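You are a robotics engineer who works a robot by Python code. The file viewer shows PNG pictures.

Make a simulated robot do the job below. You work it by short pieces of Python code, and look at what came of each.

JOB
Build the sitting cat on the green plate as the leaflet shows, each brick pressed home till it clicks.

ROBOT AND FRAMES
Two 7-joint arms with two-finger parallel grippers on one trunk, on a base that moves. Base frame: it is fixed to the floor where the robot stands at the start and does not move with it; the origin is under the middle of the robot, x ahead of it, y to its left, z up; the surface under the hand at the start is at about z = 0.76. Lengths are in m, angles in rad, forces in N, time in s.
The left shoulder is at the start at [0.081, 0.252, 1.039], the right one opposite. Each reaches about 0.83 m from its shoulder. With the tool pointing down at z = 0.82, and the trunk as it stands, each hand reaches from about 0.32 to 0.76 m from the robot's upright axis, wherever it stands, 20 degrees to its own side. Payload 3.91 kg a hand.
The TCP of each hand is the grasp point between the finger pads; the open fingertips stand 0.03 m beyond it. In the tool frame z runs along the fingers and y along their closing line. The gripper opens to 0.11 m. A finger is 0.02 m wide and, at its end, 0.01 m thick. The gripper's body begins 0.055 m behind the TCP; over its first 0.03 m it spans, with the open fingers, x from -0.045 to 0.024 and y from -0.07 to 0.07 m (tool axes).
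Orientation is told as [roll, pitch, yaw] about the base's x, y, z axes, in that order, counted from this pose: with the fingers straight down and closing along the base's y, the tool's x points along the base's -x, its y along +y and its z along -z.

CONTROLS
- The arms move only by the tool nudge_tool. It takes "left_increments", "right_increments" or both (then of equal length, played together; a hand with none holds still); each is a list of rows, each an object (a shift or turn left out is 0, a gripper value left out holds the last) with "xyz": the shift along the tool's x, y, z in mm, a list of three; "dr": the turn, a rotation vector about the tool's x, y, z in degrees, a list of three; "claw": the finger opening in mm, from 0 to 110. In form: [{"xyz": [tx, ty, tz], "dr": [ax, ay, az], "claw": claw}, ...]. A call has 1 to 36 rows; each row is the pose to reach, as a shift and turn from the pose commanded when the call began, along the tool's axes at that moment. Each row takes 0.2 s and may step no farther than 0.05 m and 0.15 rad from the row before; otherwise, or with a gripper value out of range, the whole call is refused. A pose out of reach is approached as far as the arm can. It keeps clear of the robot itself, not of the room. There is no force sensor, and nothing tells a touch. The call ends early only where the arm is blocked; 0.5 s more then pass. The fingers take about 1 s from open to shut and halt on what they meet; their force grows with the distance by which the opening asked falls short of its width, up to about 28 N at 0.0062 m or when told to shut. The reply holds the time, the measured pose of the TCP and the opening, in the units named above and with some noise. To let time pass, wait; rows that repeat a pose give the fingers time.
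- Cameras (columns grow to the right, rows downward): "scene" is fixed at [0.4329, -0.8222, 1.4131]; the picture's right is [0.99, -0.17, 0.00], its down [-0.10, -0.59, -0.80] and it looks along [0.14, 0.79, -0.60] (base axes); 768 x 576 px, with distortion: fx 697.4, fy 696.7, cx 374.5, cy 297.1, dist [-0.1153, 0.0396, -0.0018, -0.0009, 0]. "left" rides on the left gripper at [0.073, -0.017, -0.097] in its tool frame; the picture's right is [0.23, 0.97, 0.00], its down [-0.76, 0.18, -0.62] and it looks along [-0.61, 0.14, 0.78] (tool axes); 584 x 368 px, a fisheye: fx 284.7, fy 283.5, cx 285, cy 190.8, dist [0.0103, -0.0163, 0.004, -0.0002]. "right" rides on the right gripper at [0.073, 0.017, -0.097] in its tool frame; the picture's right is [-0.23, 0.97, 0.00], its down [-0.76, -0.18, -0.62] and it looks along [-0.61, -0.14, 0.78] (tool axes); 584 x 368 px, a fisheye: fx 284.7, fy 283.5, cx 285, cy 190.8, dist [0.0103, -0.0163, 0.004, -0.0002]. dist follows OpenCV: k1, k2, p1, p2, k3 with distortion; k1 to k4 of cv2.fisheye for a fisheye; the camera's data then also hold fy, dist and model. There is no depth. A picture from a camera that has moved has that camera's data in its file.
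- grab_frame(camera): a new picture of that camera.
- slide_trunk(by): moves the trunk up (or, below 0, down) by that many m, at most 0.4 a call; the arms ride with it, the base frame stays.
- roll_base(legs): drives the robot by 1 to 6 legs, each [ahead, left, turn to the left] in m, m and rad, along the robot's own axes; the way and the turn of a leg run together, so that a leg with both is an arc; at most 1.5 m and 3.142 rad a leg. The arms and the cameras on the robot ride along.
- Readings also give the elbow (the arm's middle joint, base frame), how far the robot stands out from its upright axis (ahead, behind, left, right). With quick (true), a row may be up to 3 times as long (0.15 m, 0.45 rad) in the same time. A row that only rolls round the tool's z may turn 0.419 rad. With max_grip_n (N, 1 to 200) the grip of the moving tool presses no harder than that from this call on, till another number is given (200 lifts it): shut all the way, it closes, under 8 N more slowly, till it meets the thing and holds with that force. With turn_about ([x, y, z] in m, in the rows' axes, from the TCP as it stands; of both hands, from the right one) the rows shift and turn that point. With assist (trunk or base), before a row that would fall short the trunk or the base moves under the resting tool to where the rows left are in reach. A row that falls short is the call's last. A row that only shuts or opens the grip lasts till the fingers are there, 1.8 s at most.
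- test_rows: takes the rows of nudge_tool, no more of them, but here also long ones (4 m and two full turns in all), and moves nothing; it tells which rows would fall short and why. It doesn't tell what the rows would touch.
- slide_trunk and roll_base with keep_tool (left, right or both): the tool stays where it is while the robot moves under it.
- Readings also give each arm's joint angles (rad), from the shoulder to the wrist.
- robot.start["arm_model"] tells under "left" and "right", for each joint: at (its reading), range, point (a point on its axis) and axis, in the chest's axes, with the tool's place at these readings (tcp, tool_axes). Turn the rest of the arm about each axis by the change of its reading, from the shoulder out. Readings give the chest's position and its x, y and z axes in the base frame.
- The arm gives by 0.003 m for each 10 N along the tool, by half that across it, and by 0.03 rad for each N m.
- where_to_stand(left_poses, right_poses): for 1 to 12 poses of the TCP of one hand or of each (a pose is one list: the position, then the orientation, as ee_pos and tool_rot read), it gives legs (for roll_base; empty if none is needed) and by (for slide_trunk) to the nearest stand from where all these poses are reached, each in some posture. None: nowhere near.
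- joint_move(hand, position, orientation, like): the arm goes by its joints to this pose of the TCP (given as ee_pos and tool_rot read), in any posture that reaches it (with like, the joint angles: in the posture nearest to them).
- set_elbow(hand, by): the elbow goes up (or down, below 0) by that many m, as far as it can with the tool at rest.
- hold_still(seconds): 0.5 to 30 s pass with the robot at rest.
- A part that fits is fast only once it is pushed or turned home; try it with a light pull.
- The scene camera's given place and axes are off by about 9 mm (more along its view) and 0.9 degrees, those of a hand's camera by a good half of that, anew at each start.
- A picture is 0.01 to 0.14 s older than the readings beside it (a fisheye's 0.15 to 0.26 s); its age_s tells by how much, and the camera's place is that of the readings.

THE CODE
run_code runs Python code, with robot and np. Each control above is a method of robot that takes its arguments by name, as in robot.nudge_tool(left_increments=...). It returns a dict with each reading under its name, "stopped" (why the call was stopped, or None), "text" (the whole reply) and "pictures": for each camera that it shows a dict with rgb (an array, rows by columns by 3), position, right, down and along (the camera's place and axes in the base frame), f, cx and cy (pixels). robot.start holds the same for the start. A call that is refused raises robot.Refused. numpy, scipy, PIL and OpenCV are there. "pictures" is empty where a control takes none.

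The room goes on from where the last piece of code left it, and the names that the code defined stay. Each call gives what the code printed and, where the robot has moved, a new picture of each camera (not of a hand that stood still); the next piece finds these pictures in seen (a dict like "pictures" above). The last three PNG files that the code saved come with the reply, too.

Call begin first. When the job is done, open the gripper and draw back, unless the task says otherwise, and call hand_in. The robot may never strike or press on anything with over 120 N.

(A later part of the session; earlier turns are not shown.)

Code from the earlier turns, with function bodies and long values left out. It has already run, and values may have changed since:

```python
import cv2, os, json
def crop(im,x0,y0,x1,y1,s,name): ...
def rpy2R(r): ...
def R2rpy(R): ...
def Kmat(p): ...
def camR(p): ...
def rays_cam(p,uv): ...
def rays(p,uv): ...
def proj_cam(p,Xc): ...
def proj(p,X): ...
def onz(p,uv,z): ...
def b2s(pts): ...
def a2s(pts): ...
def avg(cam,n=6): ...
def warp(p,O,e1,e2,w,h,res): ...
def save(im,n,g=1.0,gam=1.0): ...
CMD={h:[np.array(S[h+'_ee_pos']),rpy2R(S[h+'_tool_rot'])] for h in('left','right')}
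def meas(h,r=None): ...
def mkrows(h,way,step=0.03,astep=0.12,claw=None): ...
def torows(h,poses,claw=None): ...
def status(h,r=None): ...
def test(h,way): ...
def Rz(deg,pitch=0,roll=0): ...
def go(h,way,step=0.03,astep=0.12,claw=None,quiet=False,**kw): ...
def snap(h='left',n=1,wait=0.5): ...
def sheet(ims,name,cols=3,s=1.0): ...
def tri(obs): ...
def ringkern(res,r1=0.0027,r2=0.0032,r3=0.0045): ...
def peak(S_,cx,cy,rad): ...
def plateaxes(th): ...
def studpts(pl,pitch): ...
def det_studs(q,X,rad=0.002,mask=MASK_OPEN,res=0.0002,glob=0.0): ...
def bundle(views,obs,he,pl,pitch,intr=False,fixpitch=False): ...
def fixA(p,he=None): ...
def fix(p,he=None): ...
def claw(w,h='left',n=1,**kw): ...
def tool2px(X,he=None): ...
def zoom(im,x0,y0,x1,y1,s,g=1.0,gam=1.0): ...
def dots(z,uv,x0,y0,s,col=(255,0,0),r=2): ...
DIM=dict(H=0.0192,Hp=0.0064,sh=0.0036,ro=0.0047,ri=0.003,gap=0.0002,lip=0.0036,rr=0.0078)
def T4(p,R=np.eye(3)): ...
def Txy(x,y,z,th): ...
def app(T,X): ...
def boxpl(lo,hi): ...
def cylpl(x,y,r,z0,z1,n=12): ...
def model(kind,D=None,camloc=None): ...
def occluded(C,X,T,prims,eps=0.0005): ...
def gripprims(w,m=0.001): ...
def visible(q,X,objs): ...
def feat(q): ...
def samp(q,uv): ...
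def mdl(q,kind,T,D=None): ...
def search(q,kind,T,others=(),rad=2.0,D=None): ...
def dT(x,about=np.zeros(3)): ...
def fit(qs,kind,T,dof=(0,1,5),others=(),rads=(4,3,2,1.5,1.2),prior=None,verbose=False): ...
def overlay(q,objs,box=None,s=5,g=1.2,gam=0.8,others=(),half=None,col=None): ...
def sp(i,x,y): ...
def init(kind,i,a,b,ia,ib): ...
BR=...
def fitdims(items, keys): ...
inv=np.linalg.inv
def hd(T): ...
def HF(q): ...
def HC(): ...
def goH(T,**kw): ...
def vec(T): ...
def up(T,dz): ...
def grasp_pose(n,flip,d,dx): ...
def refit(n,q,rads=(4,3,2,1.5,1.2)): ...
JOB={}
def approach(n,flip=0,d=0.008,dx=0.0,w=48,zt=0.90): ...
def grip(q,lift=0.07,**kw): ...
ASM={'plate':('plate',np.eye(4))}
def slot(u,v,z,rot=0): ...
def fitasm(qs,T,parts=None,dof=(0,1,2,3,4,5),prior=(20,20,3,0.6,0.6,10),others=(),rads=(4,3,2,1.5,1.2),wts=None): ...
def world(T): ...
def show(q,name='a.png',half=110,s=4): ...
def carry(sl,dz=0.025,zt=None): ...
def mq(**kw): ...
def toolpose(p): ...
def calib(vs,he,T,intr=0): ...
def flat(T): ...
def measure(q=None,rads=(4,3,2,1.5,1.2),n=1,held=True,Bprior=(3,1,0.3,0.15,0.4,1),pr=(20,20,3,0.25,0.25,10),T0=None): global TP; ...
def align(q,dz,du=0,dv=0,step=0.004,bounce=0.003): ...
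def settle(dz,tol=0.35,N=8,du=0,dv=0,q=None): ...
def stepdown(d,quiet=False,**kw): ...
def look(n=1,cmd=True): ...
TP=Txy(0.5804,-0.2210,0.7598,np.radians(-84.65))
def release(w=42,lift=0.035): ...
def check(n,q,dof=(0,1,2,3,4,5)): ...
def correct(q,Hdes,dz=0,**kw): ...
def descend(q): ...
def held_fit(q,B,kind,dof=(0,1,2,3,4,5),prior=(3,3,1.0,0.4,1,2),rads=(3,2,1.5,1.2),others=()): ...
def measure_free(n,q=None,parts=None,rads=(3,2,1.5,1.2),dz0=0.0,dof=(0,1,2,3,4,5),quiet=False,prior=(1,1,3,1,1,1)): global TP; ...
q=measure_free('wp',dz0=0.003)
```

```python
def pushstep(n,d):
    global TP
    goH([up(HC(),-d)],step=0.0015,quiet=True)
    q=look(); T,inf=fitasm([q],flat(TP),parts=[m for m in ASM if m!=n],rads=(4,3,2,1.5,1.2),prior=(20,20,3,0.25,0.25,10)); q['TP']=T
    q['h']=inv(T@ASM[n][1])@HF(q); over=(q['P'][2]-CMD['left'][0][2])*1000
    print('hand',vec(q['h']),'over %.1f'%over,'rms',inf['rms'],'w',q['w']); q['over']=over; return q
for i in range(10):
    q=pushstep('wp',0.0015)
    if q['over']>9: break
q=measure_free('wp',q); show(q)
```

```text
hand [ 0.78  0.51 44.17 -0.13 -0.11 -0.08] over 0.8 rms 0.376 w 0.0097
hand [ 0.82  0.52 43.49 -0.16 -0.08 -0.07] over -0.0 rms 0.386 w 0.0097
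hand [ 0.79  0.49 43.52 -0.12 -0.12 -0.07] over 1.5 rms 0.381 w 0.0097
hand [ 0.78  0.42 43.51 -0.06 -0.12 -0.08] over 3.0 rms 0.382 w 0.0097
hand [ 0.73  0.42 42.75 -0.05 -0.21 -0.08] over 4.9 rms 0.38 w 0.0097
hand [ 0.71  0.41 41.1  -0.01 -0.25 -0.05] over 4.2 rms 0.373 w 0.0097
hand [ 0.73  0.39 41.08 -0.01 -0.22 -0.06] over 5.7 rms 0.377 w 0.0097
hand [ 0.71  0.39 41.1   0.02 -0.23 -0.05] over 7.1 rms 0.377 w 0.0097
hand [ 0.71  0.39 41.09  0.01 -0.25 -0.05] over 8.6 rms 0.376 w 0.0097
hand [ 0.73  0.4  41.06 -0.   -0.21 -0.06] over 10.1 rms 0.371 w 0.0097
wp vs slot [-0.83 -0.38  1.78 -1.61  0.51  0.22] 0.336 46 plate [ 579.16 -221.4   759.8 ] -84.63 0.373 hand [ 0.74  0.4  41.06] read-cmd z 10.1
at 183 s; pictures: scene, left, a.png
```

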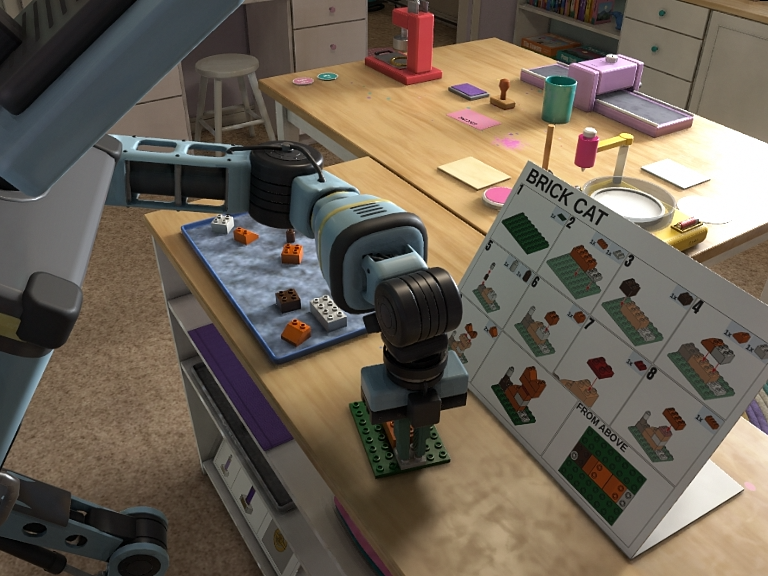

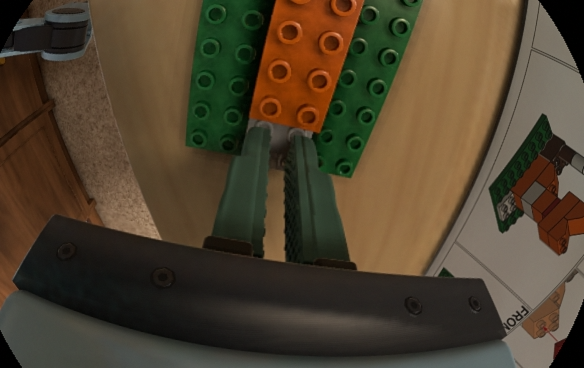

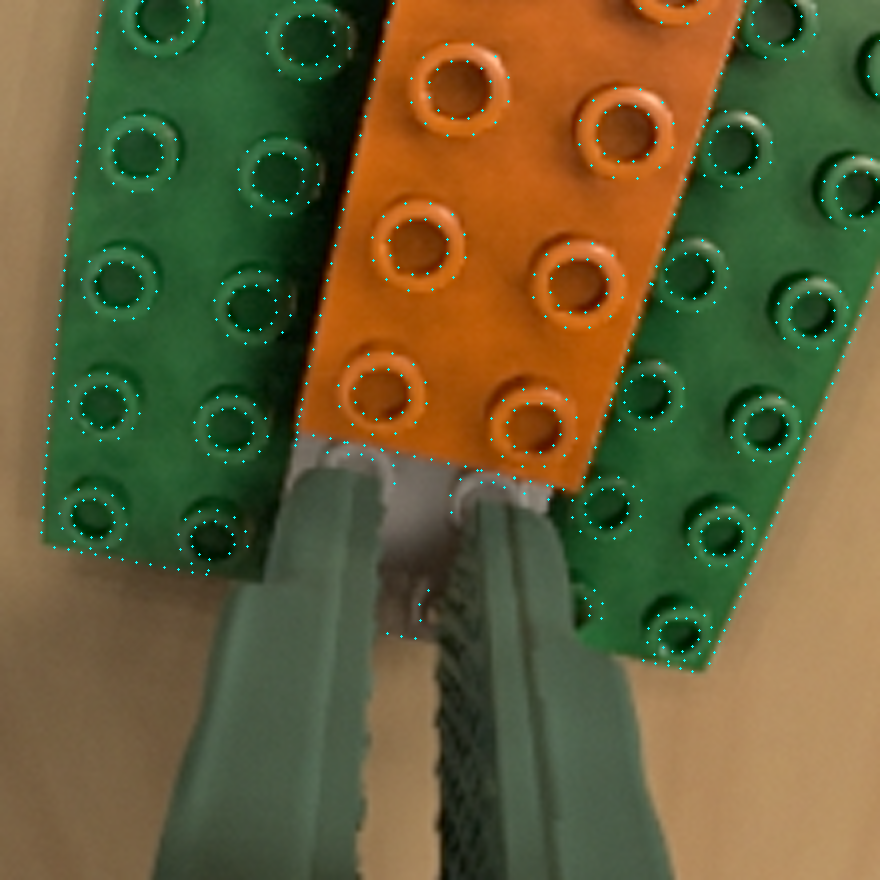

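```python
goH([up(HC(),0.014)],step=0.004,quiet=True); goH([up(HC(),0.03)],step=0.015,quiet=True)
def pick(n,flip=0,d=0.008,dx=0.0,w=46,sym=True,zt=0.90,**kw):
    q=approach(n,flip,d,dx,w,zt); q=descend(q)
    e=vec(inv(grasp_pose(n,flip,d,dx))@HF(q))
    assert abs(e[1])<2.5 and abs(e[0])<2.5, 'off'
    if sym: BR[n]=(BR[n][0],BR[n][1]@Txy(0,0,0,np.radians(flip)))
    q=grip(q,**kw); assert q['w']>0.012
    BR.pop(n)
    B0,B=JOB['B0'],JOB['B']
    save(overlay(q,[(JOB['kind'],HF(q)@B)],half=70,s=4),'b.png')
    return q
q=pick('br',flip=-90)
carry(slot(0.5,2.5,0),dz=0.032)
q=measure(); show(q)
```

```text
left t 189.9 pos [0.4663 0.0717 0.828 ] rot [-0.001 -0.001  0.227] w 0.0455 err mm [ 0.3 -0.8 -1.5] deg [-0.04 -0.07 -0.04] stop None
br {'n': 216, 'w': np.float64(154.9), 'rms': np.float64(0.443), 'x': array([ 1.15, -0.62,  0.9 ])}
hand vs grasp [-0.63 -1.14 28.    0.    0.   -0.52]
br {'n': 196, 'w': np.float64(142.0), 'rms': np.float64(0.466), 'x': array([-0.85, -0.09, -0.3 ])}
free-height fit z 762.47 read-cmd [ 0.4 -0.3 -0.8]
br {'n': 198, 'w': np.float64(143.4), 'rms': np.float64(0.418), 'x': array([-0.2 ,  0.92, -0.41])}
hand vs grasp [0.92 0.2  0.   0.   0.   0.24] read-cmd [ 0.5 -0.5  0. ]
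before [ -0.92  -0.2  -38.     0.     0.    -0.24]
width 0.0304
shut [ -0.57   0.36 -38.38   0.15  -0.29  -0.21] {'n': 168.0, 'w': 117.2, 'rms': 0.413}
left t 196.8 pos [0.4654 0.0717 0.878 ] rot [-0.001  0.001  0.236] w 0.0304 err mm [-1.3 -1.2  0.5] deg [-0.07  0.04  0.13] stop None
lifted [ -0.59   0.36 -38.39   0.15  -0.32  -0.19] {'n': 168.0, 'w': 125.7, 'rms': 0.397} 0.0304
left t 202.0 pos [ 0.5742 -0.1755  0.836 ] rot [ 0.     0.001 -1.476] w 0.0304 err mm [-0.2 -1.3 -0.6] deg [0.06 0.01 0.07] stop None
plate [ 579.66 -221.26  760.3 ] hd -84.73 tilt [-0.01 -0.29] rms 0.40 n 699 | held [ -1.26   0.26 -38.07   0.13   0.68   0.04] 0.40
   brick vs slot [-0.38 -0.7  32.47  0.14  0.97  0.14]
at 202 s; pictures: scene, left, b.png, a.png
```

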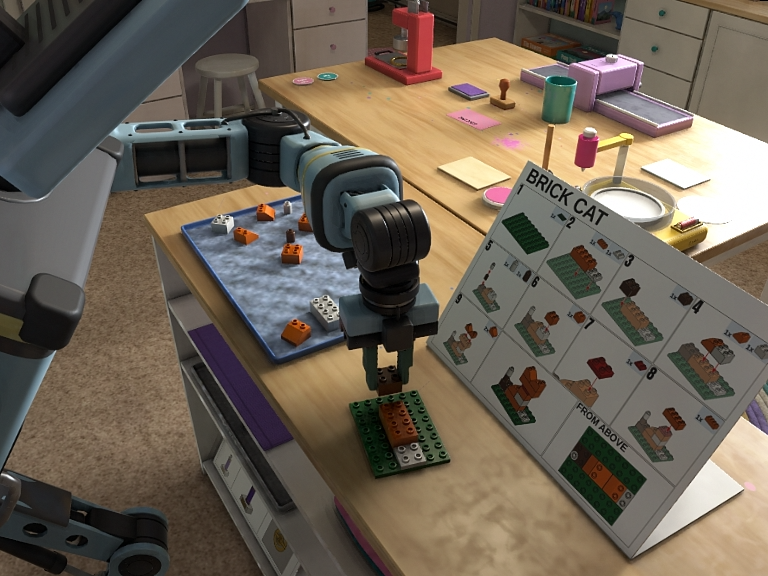

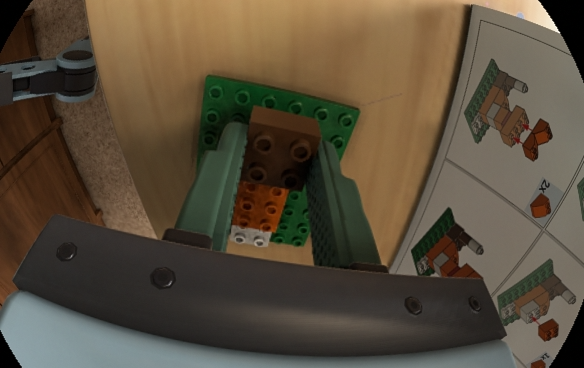

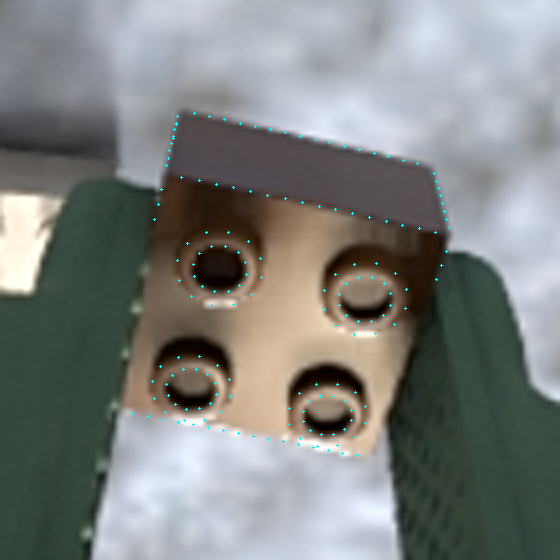

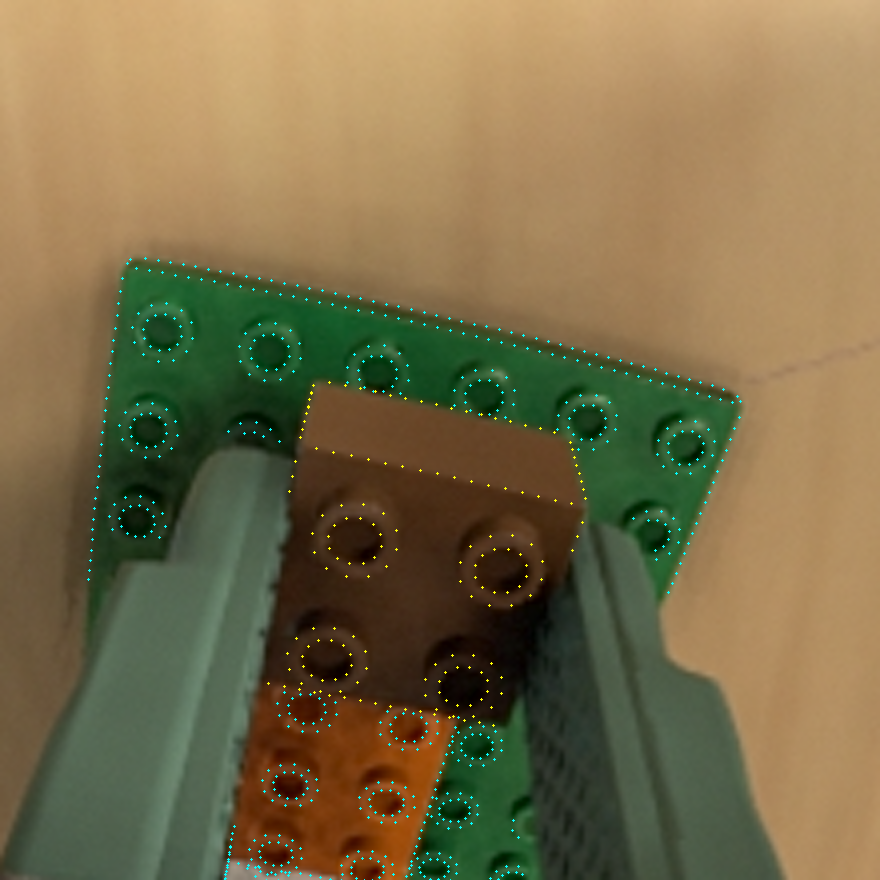

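```python
measure.__defaults__=(None,(4,3,2,1.5,1.2),1,True,(3,1,0.3,0.12,0.15,1),(20,20,3,0.2,0.2,10),None)
def press(maxover=9.0,N=12,d=0.0015):
    zs=[]
    for i in range(N):
        q=stepdown(d); over=(q['P'][2]-CMD['left'][0][2])*1000; zs.append(vec(q['e'])[2])
        if over>maxover: break
    return q
JOB['B']=Txy(-0.0009,0.0003,-0.0382,0)
q=mq(); align(q,0.025,du=-0.0018); q=mq(); print(vec(q['e']))
align(q,0.0075,du=-0.0018,step=0.003); q=measure(rads=(2.5,1.5,1.2))
q=settle(0.0056,du=-0.0002,q=q)
q=press(maxover=2.5)
```

```text
[-1.74  0.32 25.14 -0.15  0.86  0.04]
plate [ 579.19 -221.54  759.69] hd -84.67 tilt [ 0.59 -0.01] rms 0.40 n 467 | held [ -1.19   0.19 -37.7   -0.     0.01  -0.04] 0.41
   brick vs slot [-2.02  0.31  7.87 -0.59  0.02 -0.18]
  settle [-1.82  0.31  2.27] -0.18
  settle [-0.59 -0.17 -0.18] -0.18
  settle [ 0.25 -0.45  0.05] -0.29
  settle [ 0.25 -0.46  0.03] -0.22
  settle [-0.36  0.8  -0.32] -0.16
  settle [-0.37  0.77 -0.28] -0.15
  settle [ 0.28 -0.5   0.93] -0.16
  settle [ 0.33 -0.49 -0.15] -0.27
cmd z 807.3 meas-cmd [-0.1 -1.3 -0.5] | brick vs slot [-0.12 -0.14  4.   -0.65  0.05 -0.24] | held [ -1.29 -37.53   0.01] | plate [ 579.39 -221.67  759.85] -84.59 w 0.0304
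cmd z 805.8 meas-cmd [-0.4 -0.1  1.1] | brick vs slot [-0.13 -0.1   3.53 -0.51  0.04 -0.24] | held [ -1.24 -37.64   0.01] | plate [ 579.36 -221.73  758.69] -84.55 w 0.0304
cmd z 804.3 meas-cmd [-0.4 -0.1  2.3] | brick vs slot [-0.06 -0.11  3.18 -0.36  0.01 -0.14] | held [ -1.17 -37.75   0.02] | plate [ 579.33 -221.73  759.67] -84.60 w 0.0304
cmd z 802.8 meas-cmd [ 1.  -1.1  3.9] | brick vs slot [ 0.01 -0.07  2.85 -0.47  0.01 -0.15] | held [ -1.12 -37.83   0.  ] | plate [ 579.34 -221.7   760.03] -84.58 w 0.0304
at 217 s; pictures: scene, left
```

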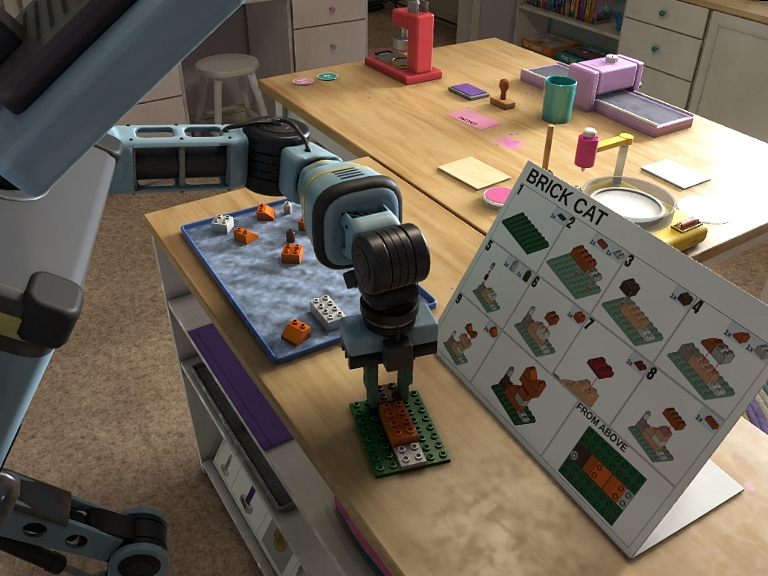

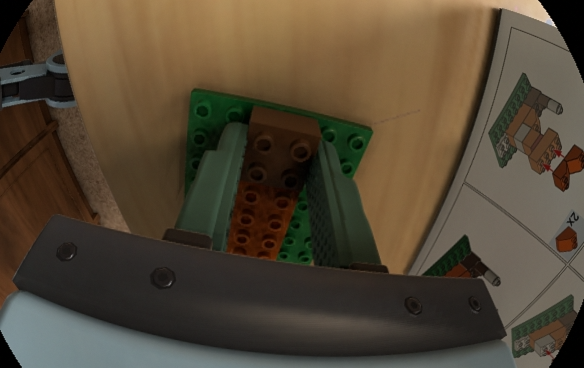

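```python
q=press(maxover=8.5)
def finish(q,w=42,lift=0.035,wide=80):
    over=q['P'][2]-CMD['left'][0][2]
    goH([up(HC(),max(over-0.0008,0))],step=0.003,quiet=True)
    release(w,lift); n=JOB['n']; ASM[n]=(JOB['kind'],JOB['slot'])
    claw(wide); q=measure_free(n); return q
q=finish(q); show(q)
```

```text
cmd z 801.3 meas-cmd [ 0.1 -1.1  3.6] | brick vs slot [ 0.19 -0.05  1.49 -0.54  0.03 -0.17] | held [ -0.99 -38.04   0.01] | plate [ 579.4  -221.65  759.39] -84.49 w 0.0304
cmd z 799.8 meas-cmd [-0.4 -0.4  3.7] | brick vs slot [ 0.02 -0.08  0.63 -0.51 -0.06 -0.22] | held [ -1.19 -37.71   0.  ] | plate [ 579.31 -221.62  759.11] -84.59 w 0.0304
cmd z 798.3 meas-cmd [ 0.  -0.1  4.9] | brick vs slot [-0.12 -0.2   0.7  -0.56 -0.69 -0.28] | held [ -1.33 -36.91  -0.6 ] | plate [ 579.34 -221.61  759.52] -84.58 w 0.0304
cmd z 796.8 meas-cmd [ 0.  -0.1  6.4] | brick vs slot [-0.04 -0.17  0.5  -0.63 -0.61 -0.25] | held [ -1.25 -37.13  -0.56] | plate [ 579.37 -221.62  759.54] -84.56 w 0.0304
cmd z 795.3 meas-cmd [ 0.  -0.1  7.9] | brick vs slot [-0.2  -0.18  0.43 -0.52 -0.1  -0.08] | held [ -1.42 -37.16  -0.03] | plate [ 579.33 -221.6   759.55] -84.59 w 0.0304
cmd z 793.8 meas-cmd [ 0.  -0.1  9.4] | brick vs slot [-0.16 -0.2   0.76 -0.59 -0.62 -0.34] | held [ -1.36 -36.87  -0.56] | plate [ 579.36 -221.63  759.52] -84.55 w 0.0304
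br vs slot [-0.04 -0.26  0.79 -0.32 -0.85  0.2 ] 0.31 216 plate [ 579.83 -221.63  759.52] -84.87 0.41 hand [ 1.04 -0.96 71.81] read-cmd z 0.5
at 227 s; pictures: scene, left, a.png
```

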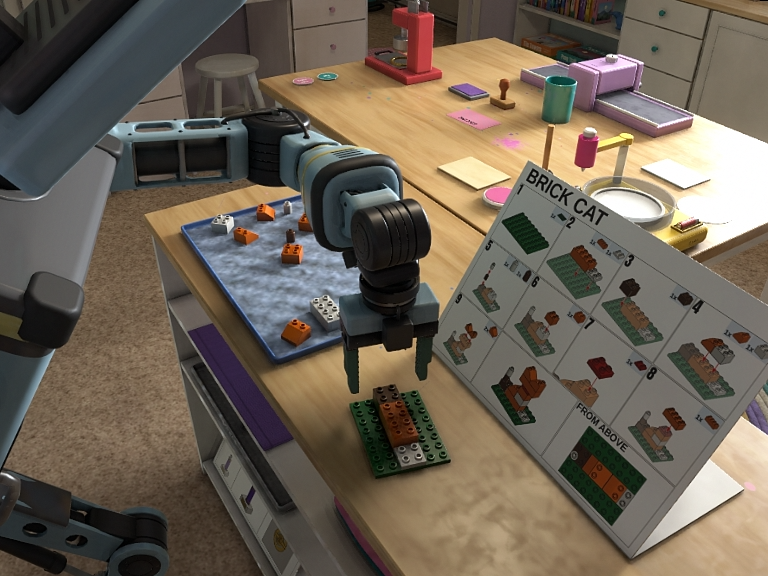

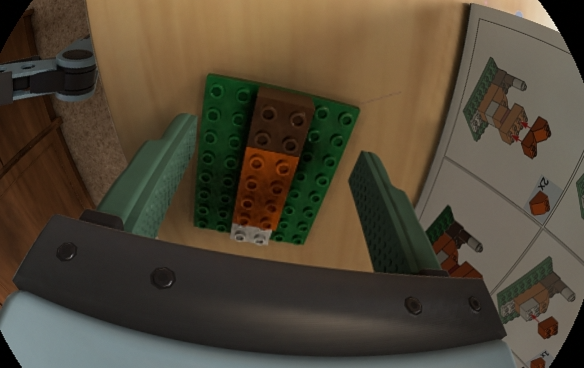

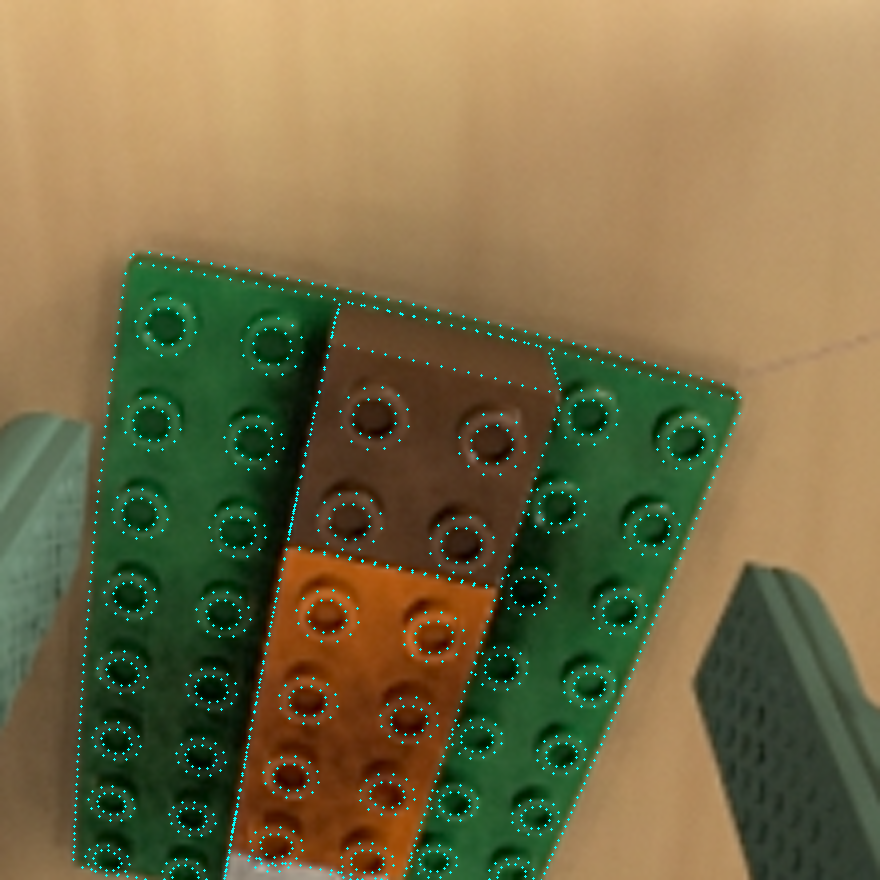

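```python
DIM['lip']=0.0066
q=approach('s1',flip=0,d=0.008,dx=0.003,w=40)
def footprint(q,G,w,zs=(0.0,)):
    z=zoom(q['rgb'],185,20,385,220,4.5,1.2,0.8)
    for s in(-1,1):
        for zz in zs:
            P=np.array([(x,s*(w/2+y),-0.03+zz) for x,y in[(-.01,0),(.01,0),(.01,.01),(-.01,.01),(-.01,0)]])
            uv=(proj(q,app(G,P))-[185,20]+.5)*4.5
            cv2.polylines(z,[uv.astype(np.int32)],False,(255,0,0),1)
    return z
G=grasp_pose('s1',0,0.008,0.003)
save(footprint(q,G,0.040,(0,0.004)),'a.png')
q_s1=q
```

```text
left t 232.0 pos [ 0.4726 -0.0079  0.8292] rot [-0.002  0.001  0.702] w 0.0408 err mm [ 0.1 -0.4 -0.3] deg [-0.12 -0.03  0.05] stop None
s1 {'n': 151, 'w': np.float64(118.1), 'rms': np.float64(0.283), 'x': array([-0.03,  0.02,  0.57])}
hand vs grasp [ 0.03 -0.04 28.    0.    0.   -0.33]
at 232 s; pictures: scene, left, a.png
```

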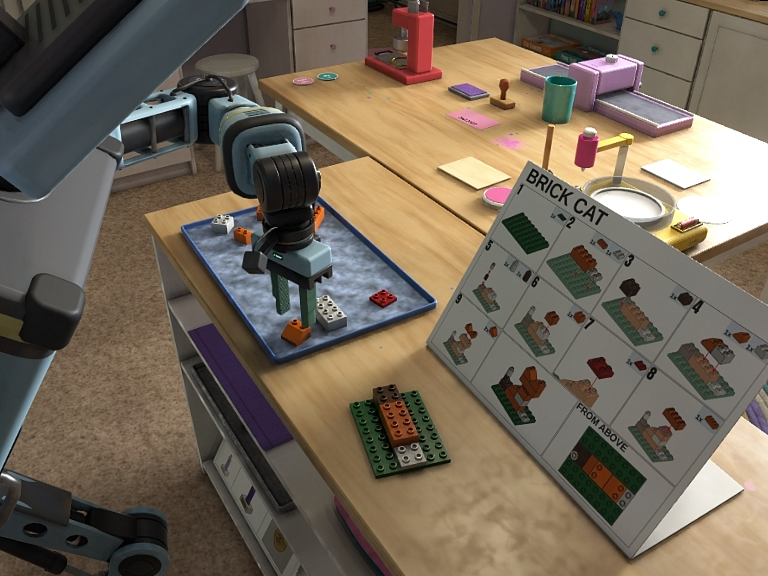

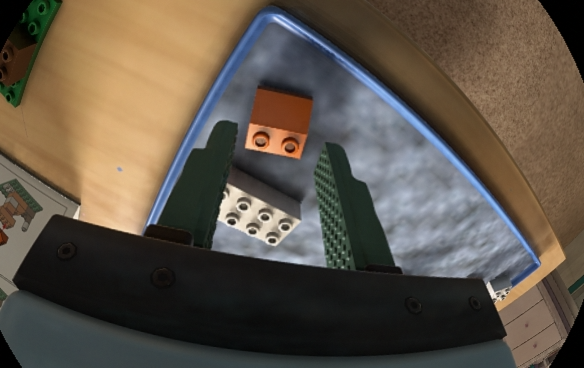

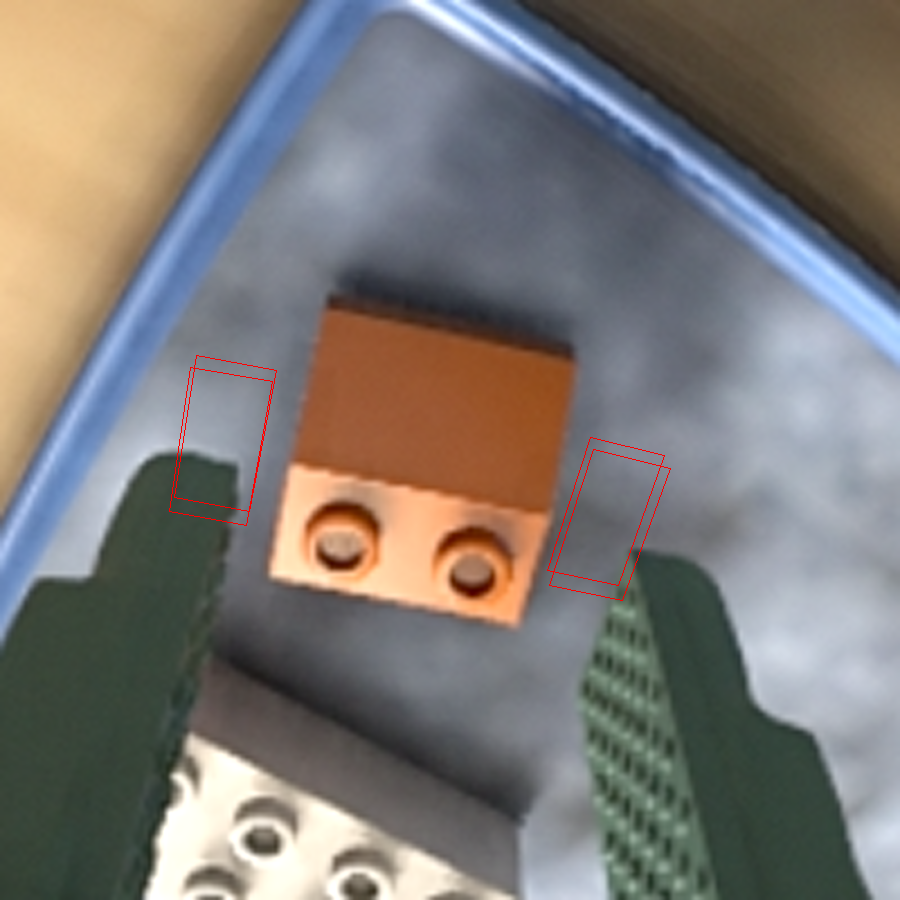

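```python
JOB.update(d=0.006,dx=0.002)
q=descend(q); q=grip(q); assert q['w']>0.028
BR.pop('s1')
carry(slot(2.5,2.5,0.0192),dz=0.02)
q=measure(); show(q)
```

```text
s1 {'n': 166, 'w': np.float64(123.2), 'rms': np.float64(0.281), 'x': array([-0.22,  0.52, -0.26])}
free-height fit z 763.26 read-cmd [ 0.6 -0.5 -0.1]
s1 {'n': 149, 'w': np.float64(116.0), 'rms': np.float64(0.297), 'x': array([ 0.54, -0.42, -0.31])}
hand vs grasp [-0.54  0.43  0.    0.    0.    0.18] read-cmd [ 0.3  0.2 -0.7]
before [ -1.46  -0.42 -36.     0.     0.    -0.18]
width 0.0305
shut [ -1.41   0.21 -35.84   0.04   0.4    0.28] {'n': 117.0, 'w': 86.2, 'rms': 0.315}
left t 238.7 pos [ 0.4711 -0.0078  0.8753] rot [0.001 0.002 0.702] w 0.0305 err mm [-0.1  0.1 -0.2] deg [-0.03  0.12 -0.12] stop None
lifted [ -1.3    0.27 -36.09   0.05   0.49   0.3 ] {'n': 116.0, 'w': 82.4, 'rms': 0.368} 0.0305
left t 244.9 pos [ 0.5779 -0.2064  0.8427] rot [ 0.    -0.001 -1.482] w 0.0305 err mm [-0.3  0.6  1.2] deg [-0.06 -0.01 -0.04] stop None
plate [ 579.73 -222.41  759.2 ] hd -84.69 tilt [0.15 0.05] rms 0.43 n 972 | held [ -1.37   0.29 -36.1    0.05   0.49   0.12] 0.35
   brick vs slot [-0.87  0.37 20.98 -0.1   0.44 -0.07]
at 245 s; pictures: scene, left, a.png
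```

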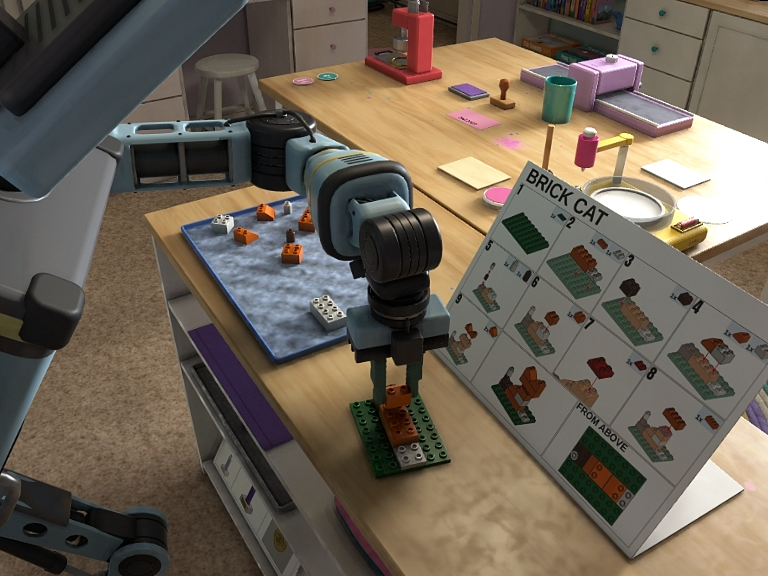

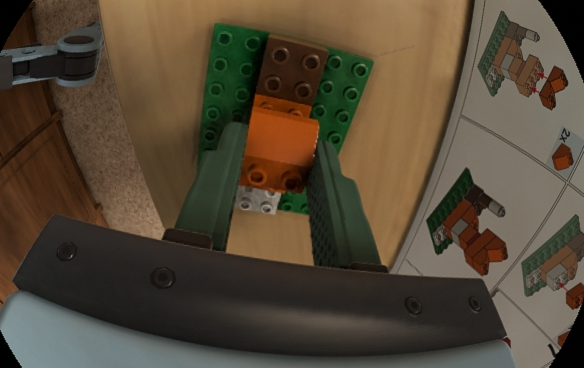

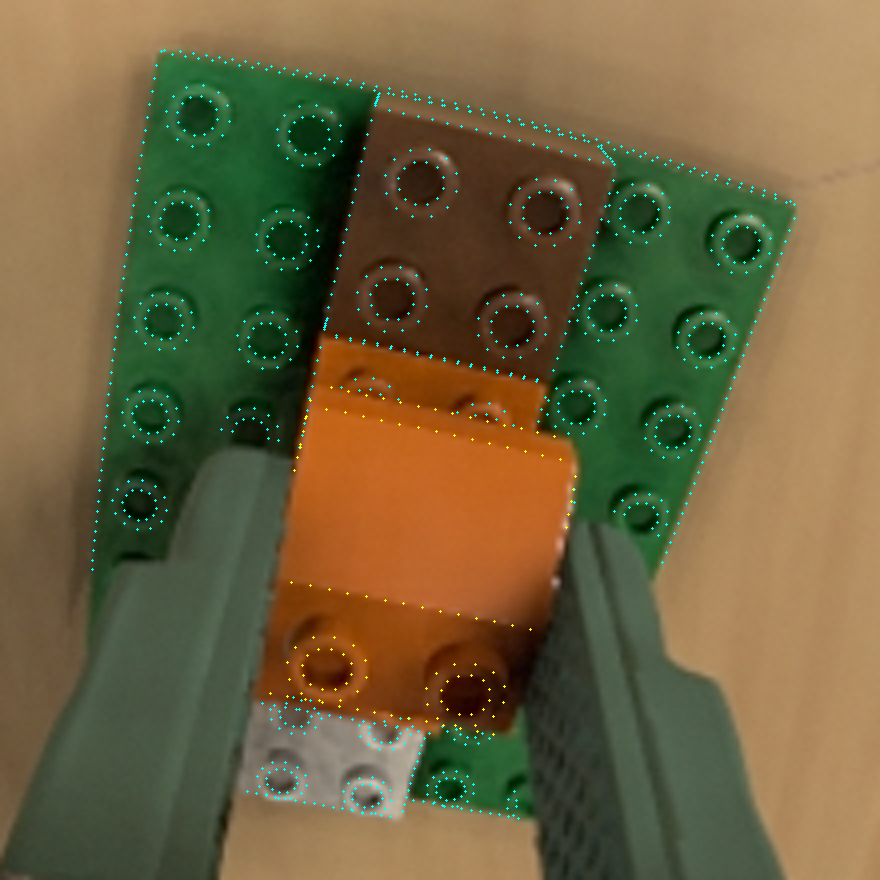

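```python
for n in ASM:
    if n!='plate': ASM[n]=(ASM[n][0],up(ASM[n][1],0.0005))
def slot(u,v,z,rot=0): return Txy((u-3.5)*0.016,(v-2.5)*0.016,DIM['Hp']+0.0005+z,np.radians(rot))
JOB['slot']=slot(2.5,2.5,0.0192)
JOB['B']=Txy(-0.0013,0.00025,-0.036,np.radians(0.15))
q=mq(); align(q,0.007,step=0.003); q=mq()
q=settle(0.0052,q=q)
q=press(maxover=2.0)
```

```text
settle [0.47 0.15 1.  ] -0.26
  settle [0.39 0.21 1.13] -0.16
  settle [-0.62  0.47  0.05] -0.17
  settle [ 0.54  0.15 -0.04] -0.12
  settle [ 0.36  0.23 -0.02] -0.13
  settle [ 0.09 -0.71 -0.14] -0.13
  settle [-0.49 -0.33  2.2 ] -0.19
  settle [-0.72  0.44 -1.26] -0.31
cmd z 822.7 meas-cmd [ 0.2 -0.7  2.6] | brick vs slot [-0.65  0.47  3.83 -0.15 -0.05 -0.41] | held [ -1.31 -35.99   0.02] | plate [ 579.37 -222.49  759.77] -84.43 w 0.0305
at 255 s; pictures: scene, left
```

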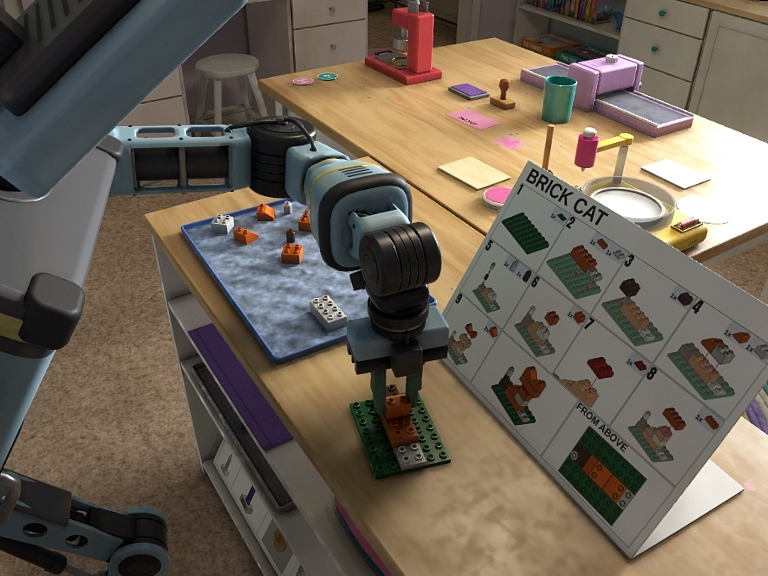

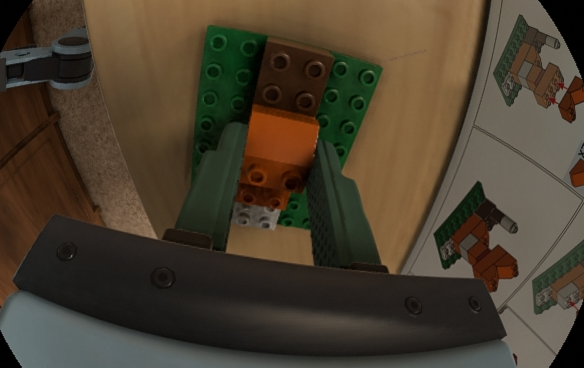

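```python
def err(q):
    e=inv(q['TP'])@HF(q)@q['B']; return (e[:3,3]-JOB['slot'][:3,3])*1000,(vec(q['e'])[5] if JOB['kind']!='round' else 0)
def land(q,tol=0.42,N=10,du=0.0,dv=0.0,zc=3.7):
    # repeated touch-downs; the command is averaged over the tries
    tg=np.array([du,dv,zc]); ests=[]
    for i in range(N):
        er,ey=err(q); d=er-tg; H=HC(); over=(q['P'][2]-H[2,3])*1000
        print('  land',er.round(2),ey,'over %.1f'%over)
        if i>0 and np.hypot(*d[:2])<tol and abs(ey)<0.6 and d[2]<0.5: return q
        if i>0 and np.hypot(*d[:2])<tol and abs(ey)<0.6:
            goH([up(H,-max(d[2],1.0)*1e-3)],step=0.002,quiet=True); q=mq(); continue
        P=HF(q)[:3,3]-q['TP'][:3,:3]@(d*1e-3); ests.append(np.r_[P,hd(H)-ey])
        m=np.mean(ests[-3:],0)
        Hn=Txy(m[0],m[1],min(m[2],P[2]+0.0005)-0.0003,np.radians(m[3]))
        way=[]
        if er[2]<5.5: way.append(Txy(H[0,3],H[1,3],Hn[2,3]+0.003,np.radians(hd(H))))
        goH(way+[up(Hn,0.003),up(Hn,0.003),Hn],step=0.002,quiet=True); q=mq()
    raise RuntimeError('no good landing')
q=land(q)
```

```text
land [-0.65  0.47  3.83] -0.41 over 2.6
  land [ 0.39 -0.14  3.5 ] 0.29 over -0.9
at 257 s; pictures: scene
```

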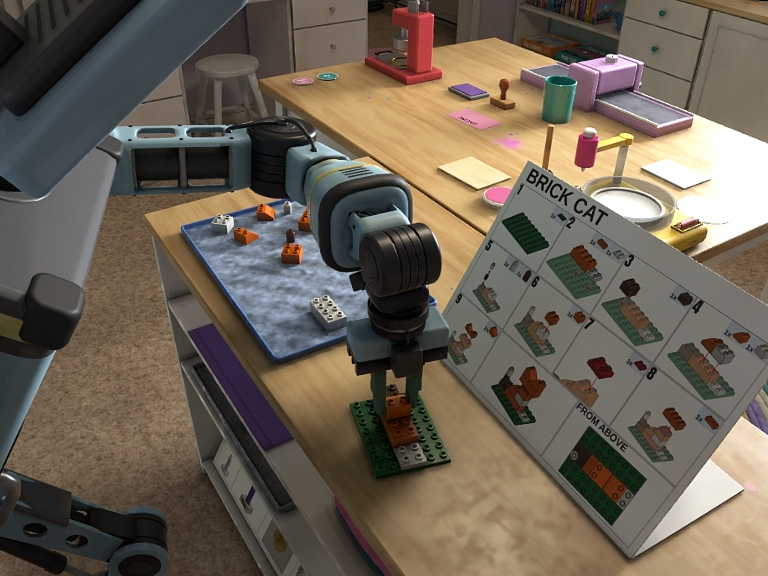

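```python
q=press(maxover=8.0)
```

```text
cmd z 823.4 meas-cmd [ 0.5 -0.3  0.4] | brick vs slot [ 0.25 -0.17  3.4  -0.18 -0.02  0.13] | held [ -1.34 -35.96   0.02] | plate [ 579.53 -222.21  758.3 ] -84.34 w 0.0305
cmd z 821.9 meas-cmd [ 0.  -0.2  2.4] | brick vs slot [ 0.26 -0.17  2.96 -0.17  0.01 -0.03] | held [ -1.37 -35.9    0.03] | plate [ 579.52 -222.17  759.74] -84.29 w 0.0305
cmd z 820.4 meas-cmd [-0.1 -0.2  3.7] | brick vs slot [ 0.26 -0.18  2.71 -0.15  0.06 -0.  ] | held [ -1.38 -35.9    0.03] | plate [ 579.52 -222.18  759.8 ] -84.27 w 0.0305
cmd z 818.9 meas-cmd [-0.1 -0.2  5. ] | brick vs slot [ 0.25 -0.18  2.5  -0.12  0.06 -0.06] | held [ -1.38 -35.9    0.03] | plate [ 579.5  -222.2   759.82] -84.27 w 0.0305
cmd z 817.4 meas-cmd [-0.1  0.6  4.9] | brick vs slot [ 0.34 -0.14  1.02 -0.08  0.02  0.04] | held [ -1.29 -36.     0.01] | plate [ 579.45 -222.19  759.59] -84.28 w 0.0305
cmd z 815.9 meas-cmd [ 0.  -0.1  6. ] | brick vs slot [ 0.22 -0.17 -0.13 -0.04  0.06 -0.02] | held [ -1.44 -35.79   0.02] | plate [ 579.46 -222.17  760.55] -84.25 w 0.0305
cmd z 814.4 meas-cmd [ 0.  -0.1  7.5] | brick vs slot [ 0.23 -0.15 -0.21 -0.07  0.04 -0.07] | held [ -1.41 -35.85   0.03] | plate [ 579.47 -222.18  760.56] -84.24 w 0.0305
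cmd z 812.9 meas-cmd [ 0.  -0.1  9. ] | brick vs slot [ 0.14 -0.18 -0.02 -0.04  0.03 -0.05] | held [ -1.5  -35.69   0.02] | plate [ 579.47 -222.19  760.54] -84.23 w 0.0305
at 264 s; pictures: scene, left
```

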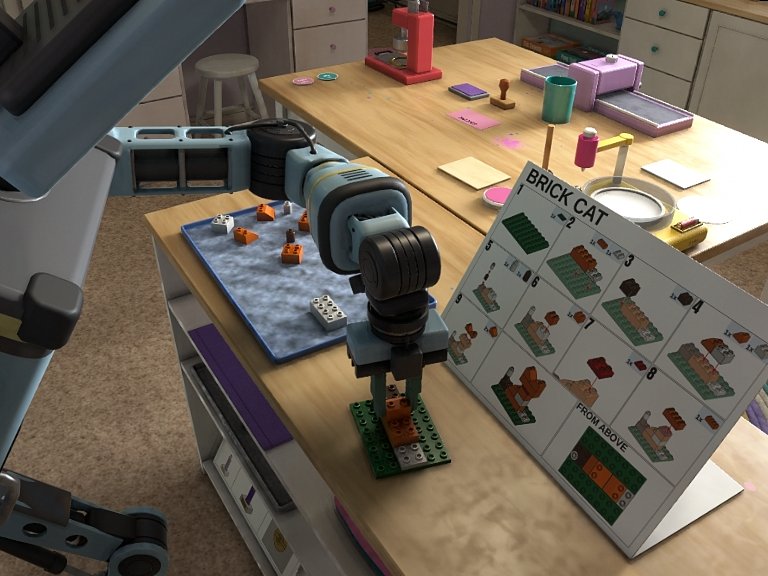

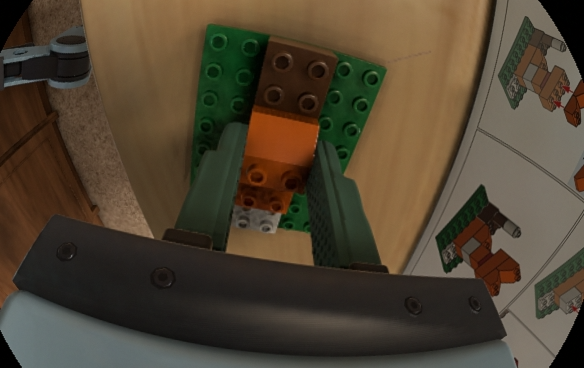

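```python
q=finish(q); show(q,'b.png')
q=approach('w22',flip=180,d=0.008,dx=0.0,w=40,zt=0.92)
save(np.hstack([footprint(q,grasp_pose('w22',180,0.008,0.0),0.040,(0,0.004)),footprint(q,grasp_pose('w22',-90,0.008,0.0),0.040,(0,0.004))]),'a.png')
```

```text
s1 vs slot [-0.6  -0.29  0.73 -0.09  1.28  0.01] 0.368 166 plate [ 580.22 -222.23  759.71] -84.36 0.404 hand [ 1.44 -1.12 70.68] read-cmd z 0.2
left t 274.1 pos [0.366  0.3358 0.8296] rot [-0.003  0.002 -0.414] w 0.0407 err mm [-0.2  0.   0.1] deg [-0.11  0.17 -0.23] stop None
w22 {'n': 216, 'w': np.float64(159.1), 'rms': np.float64(0.301), 'x': array([-0.19, -1.56,  1.44])}
hand vs grasp [-0.21 -1.56 28.    0.    0.   -0.82]
at 275 s; pictures: scene, left, b.png, a.png
```

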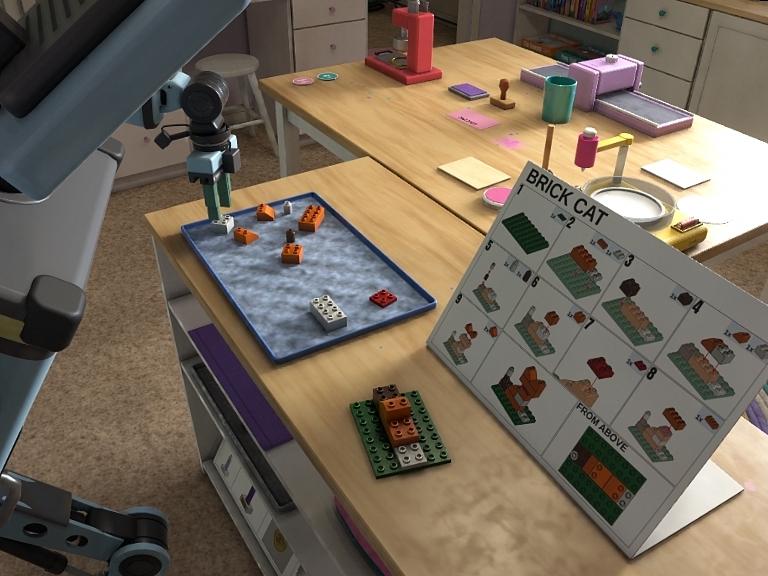

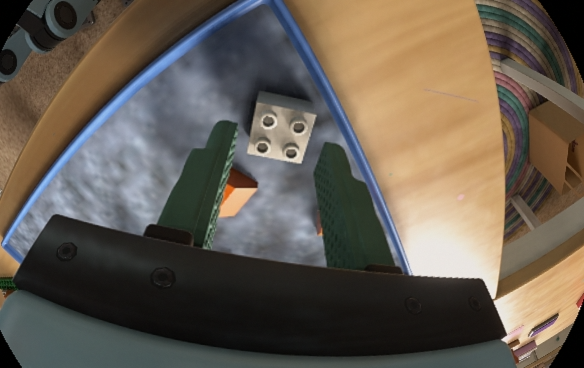

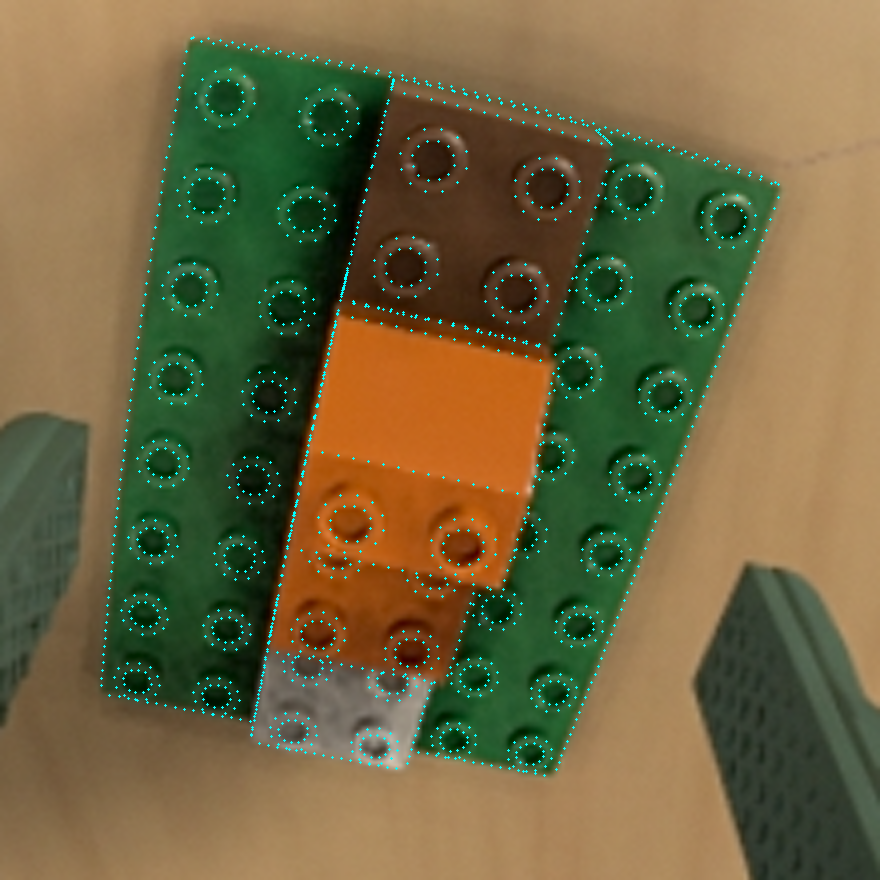

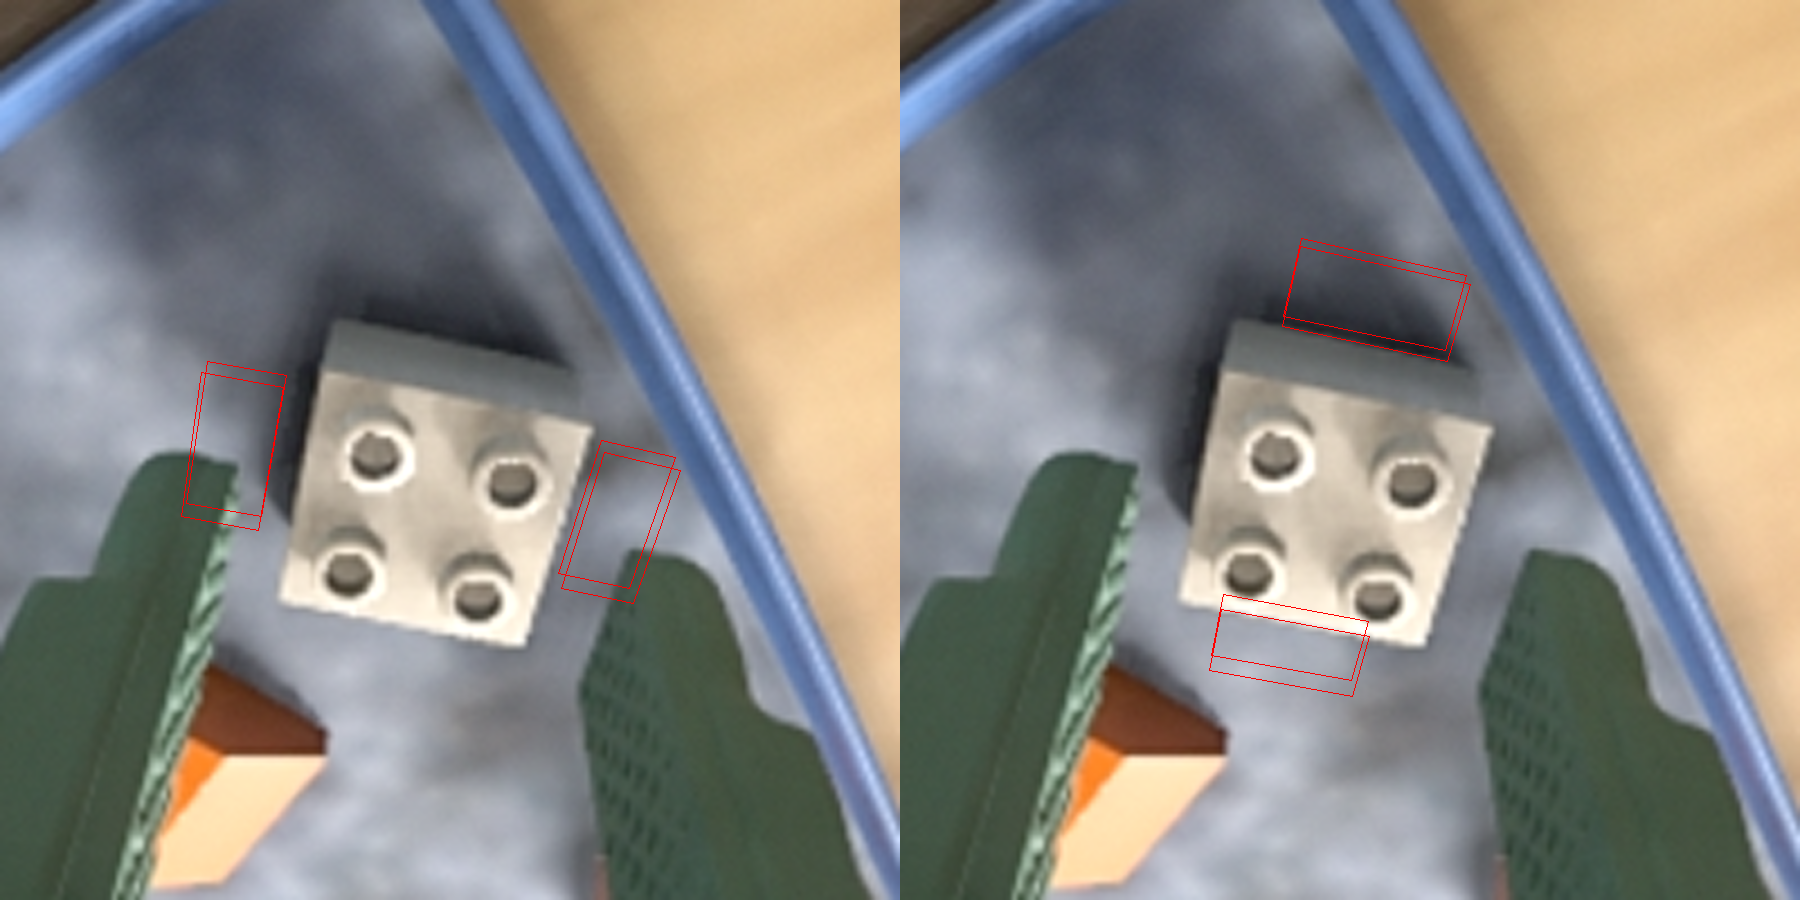

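```python
JOB.update(d=0.0085,dx=0.002)
q=descend(q); BR['w22']=('b22',BR['w22'][1]@Txy(0,0,0,np.pi)); q=grip(q); assert q['w']>0.028
BR.pop('w22')
carry(slot(4.5,2.5,0.0192),dz=0.03)
q=measure(); show(q)
```

```text
w22 {'n': 199, 'w': np.float64(146.6), 'rms': np.float64(0.323), 'x': array([ 0.36, -0.11,  0.03])}
free-height fit z 763.69 read-cmd [ 0.4 -0.7 -0.4]
w22 {'n': 199, 'w': np.float64(147.5), 'rms': np.float64(0.358), 'x': array([ 0.25, -0.01, -0.25])}
hand vs grasp [ 0.25 -0.02  0.    0.    0.    0.15] read-cmd [-0.7 -0.3  0.1]
before [  1.75   0.01 -38.5    0.     0.    -0.15]
width 0.0306
shut [  1.91   0.21 -38.12  -0.03   0.15  -0.09] {'n': 167.0, 'w': 120.9, 'rms': 0.35}
left t 280.6 pos [0.3643 0.3371 0.8777] rot [-0.002 -0.002 -0.396] w 0.0306 err mm [-0.5 -1.  -0.3] deg [-0.15 -0.06 -0.04] stop None
lifted [  2.01   0.33 -38.22   0.11   0.01  -0.22] {'n': 167.0, 'w': 116.2, 'rms': 0.312} 0.0306
left t 286.9 pos [ 0.5817 -0.2372  0.8538] rot [-0.005 -0.002 -1.469] w 0.0306 err mm [ 0.4 -1.  -0.3] deg [-0.14  0.27  0.19] stop None
plate [ 579.9  -221.27  759.62] hd -84.67 tilt [0.48 0.05] rms 0.39 n 952 | held [  1.54   0.2  -37.71   0.09   0.03  -0.33] 0.42
   brick vs slot [ 0.45  0.66 31.1  -0.4  -0.02 -0.02]
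at 287 s; pictures: scene, left, a.png
```

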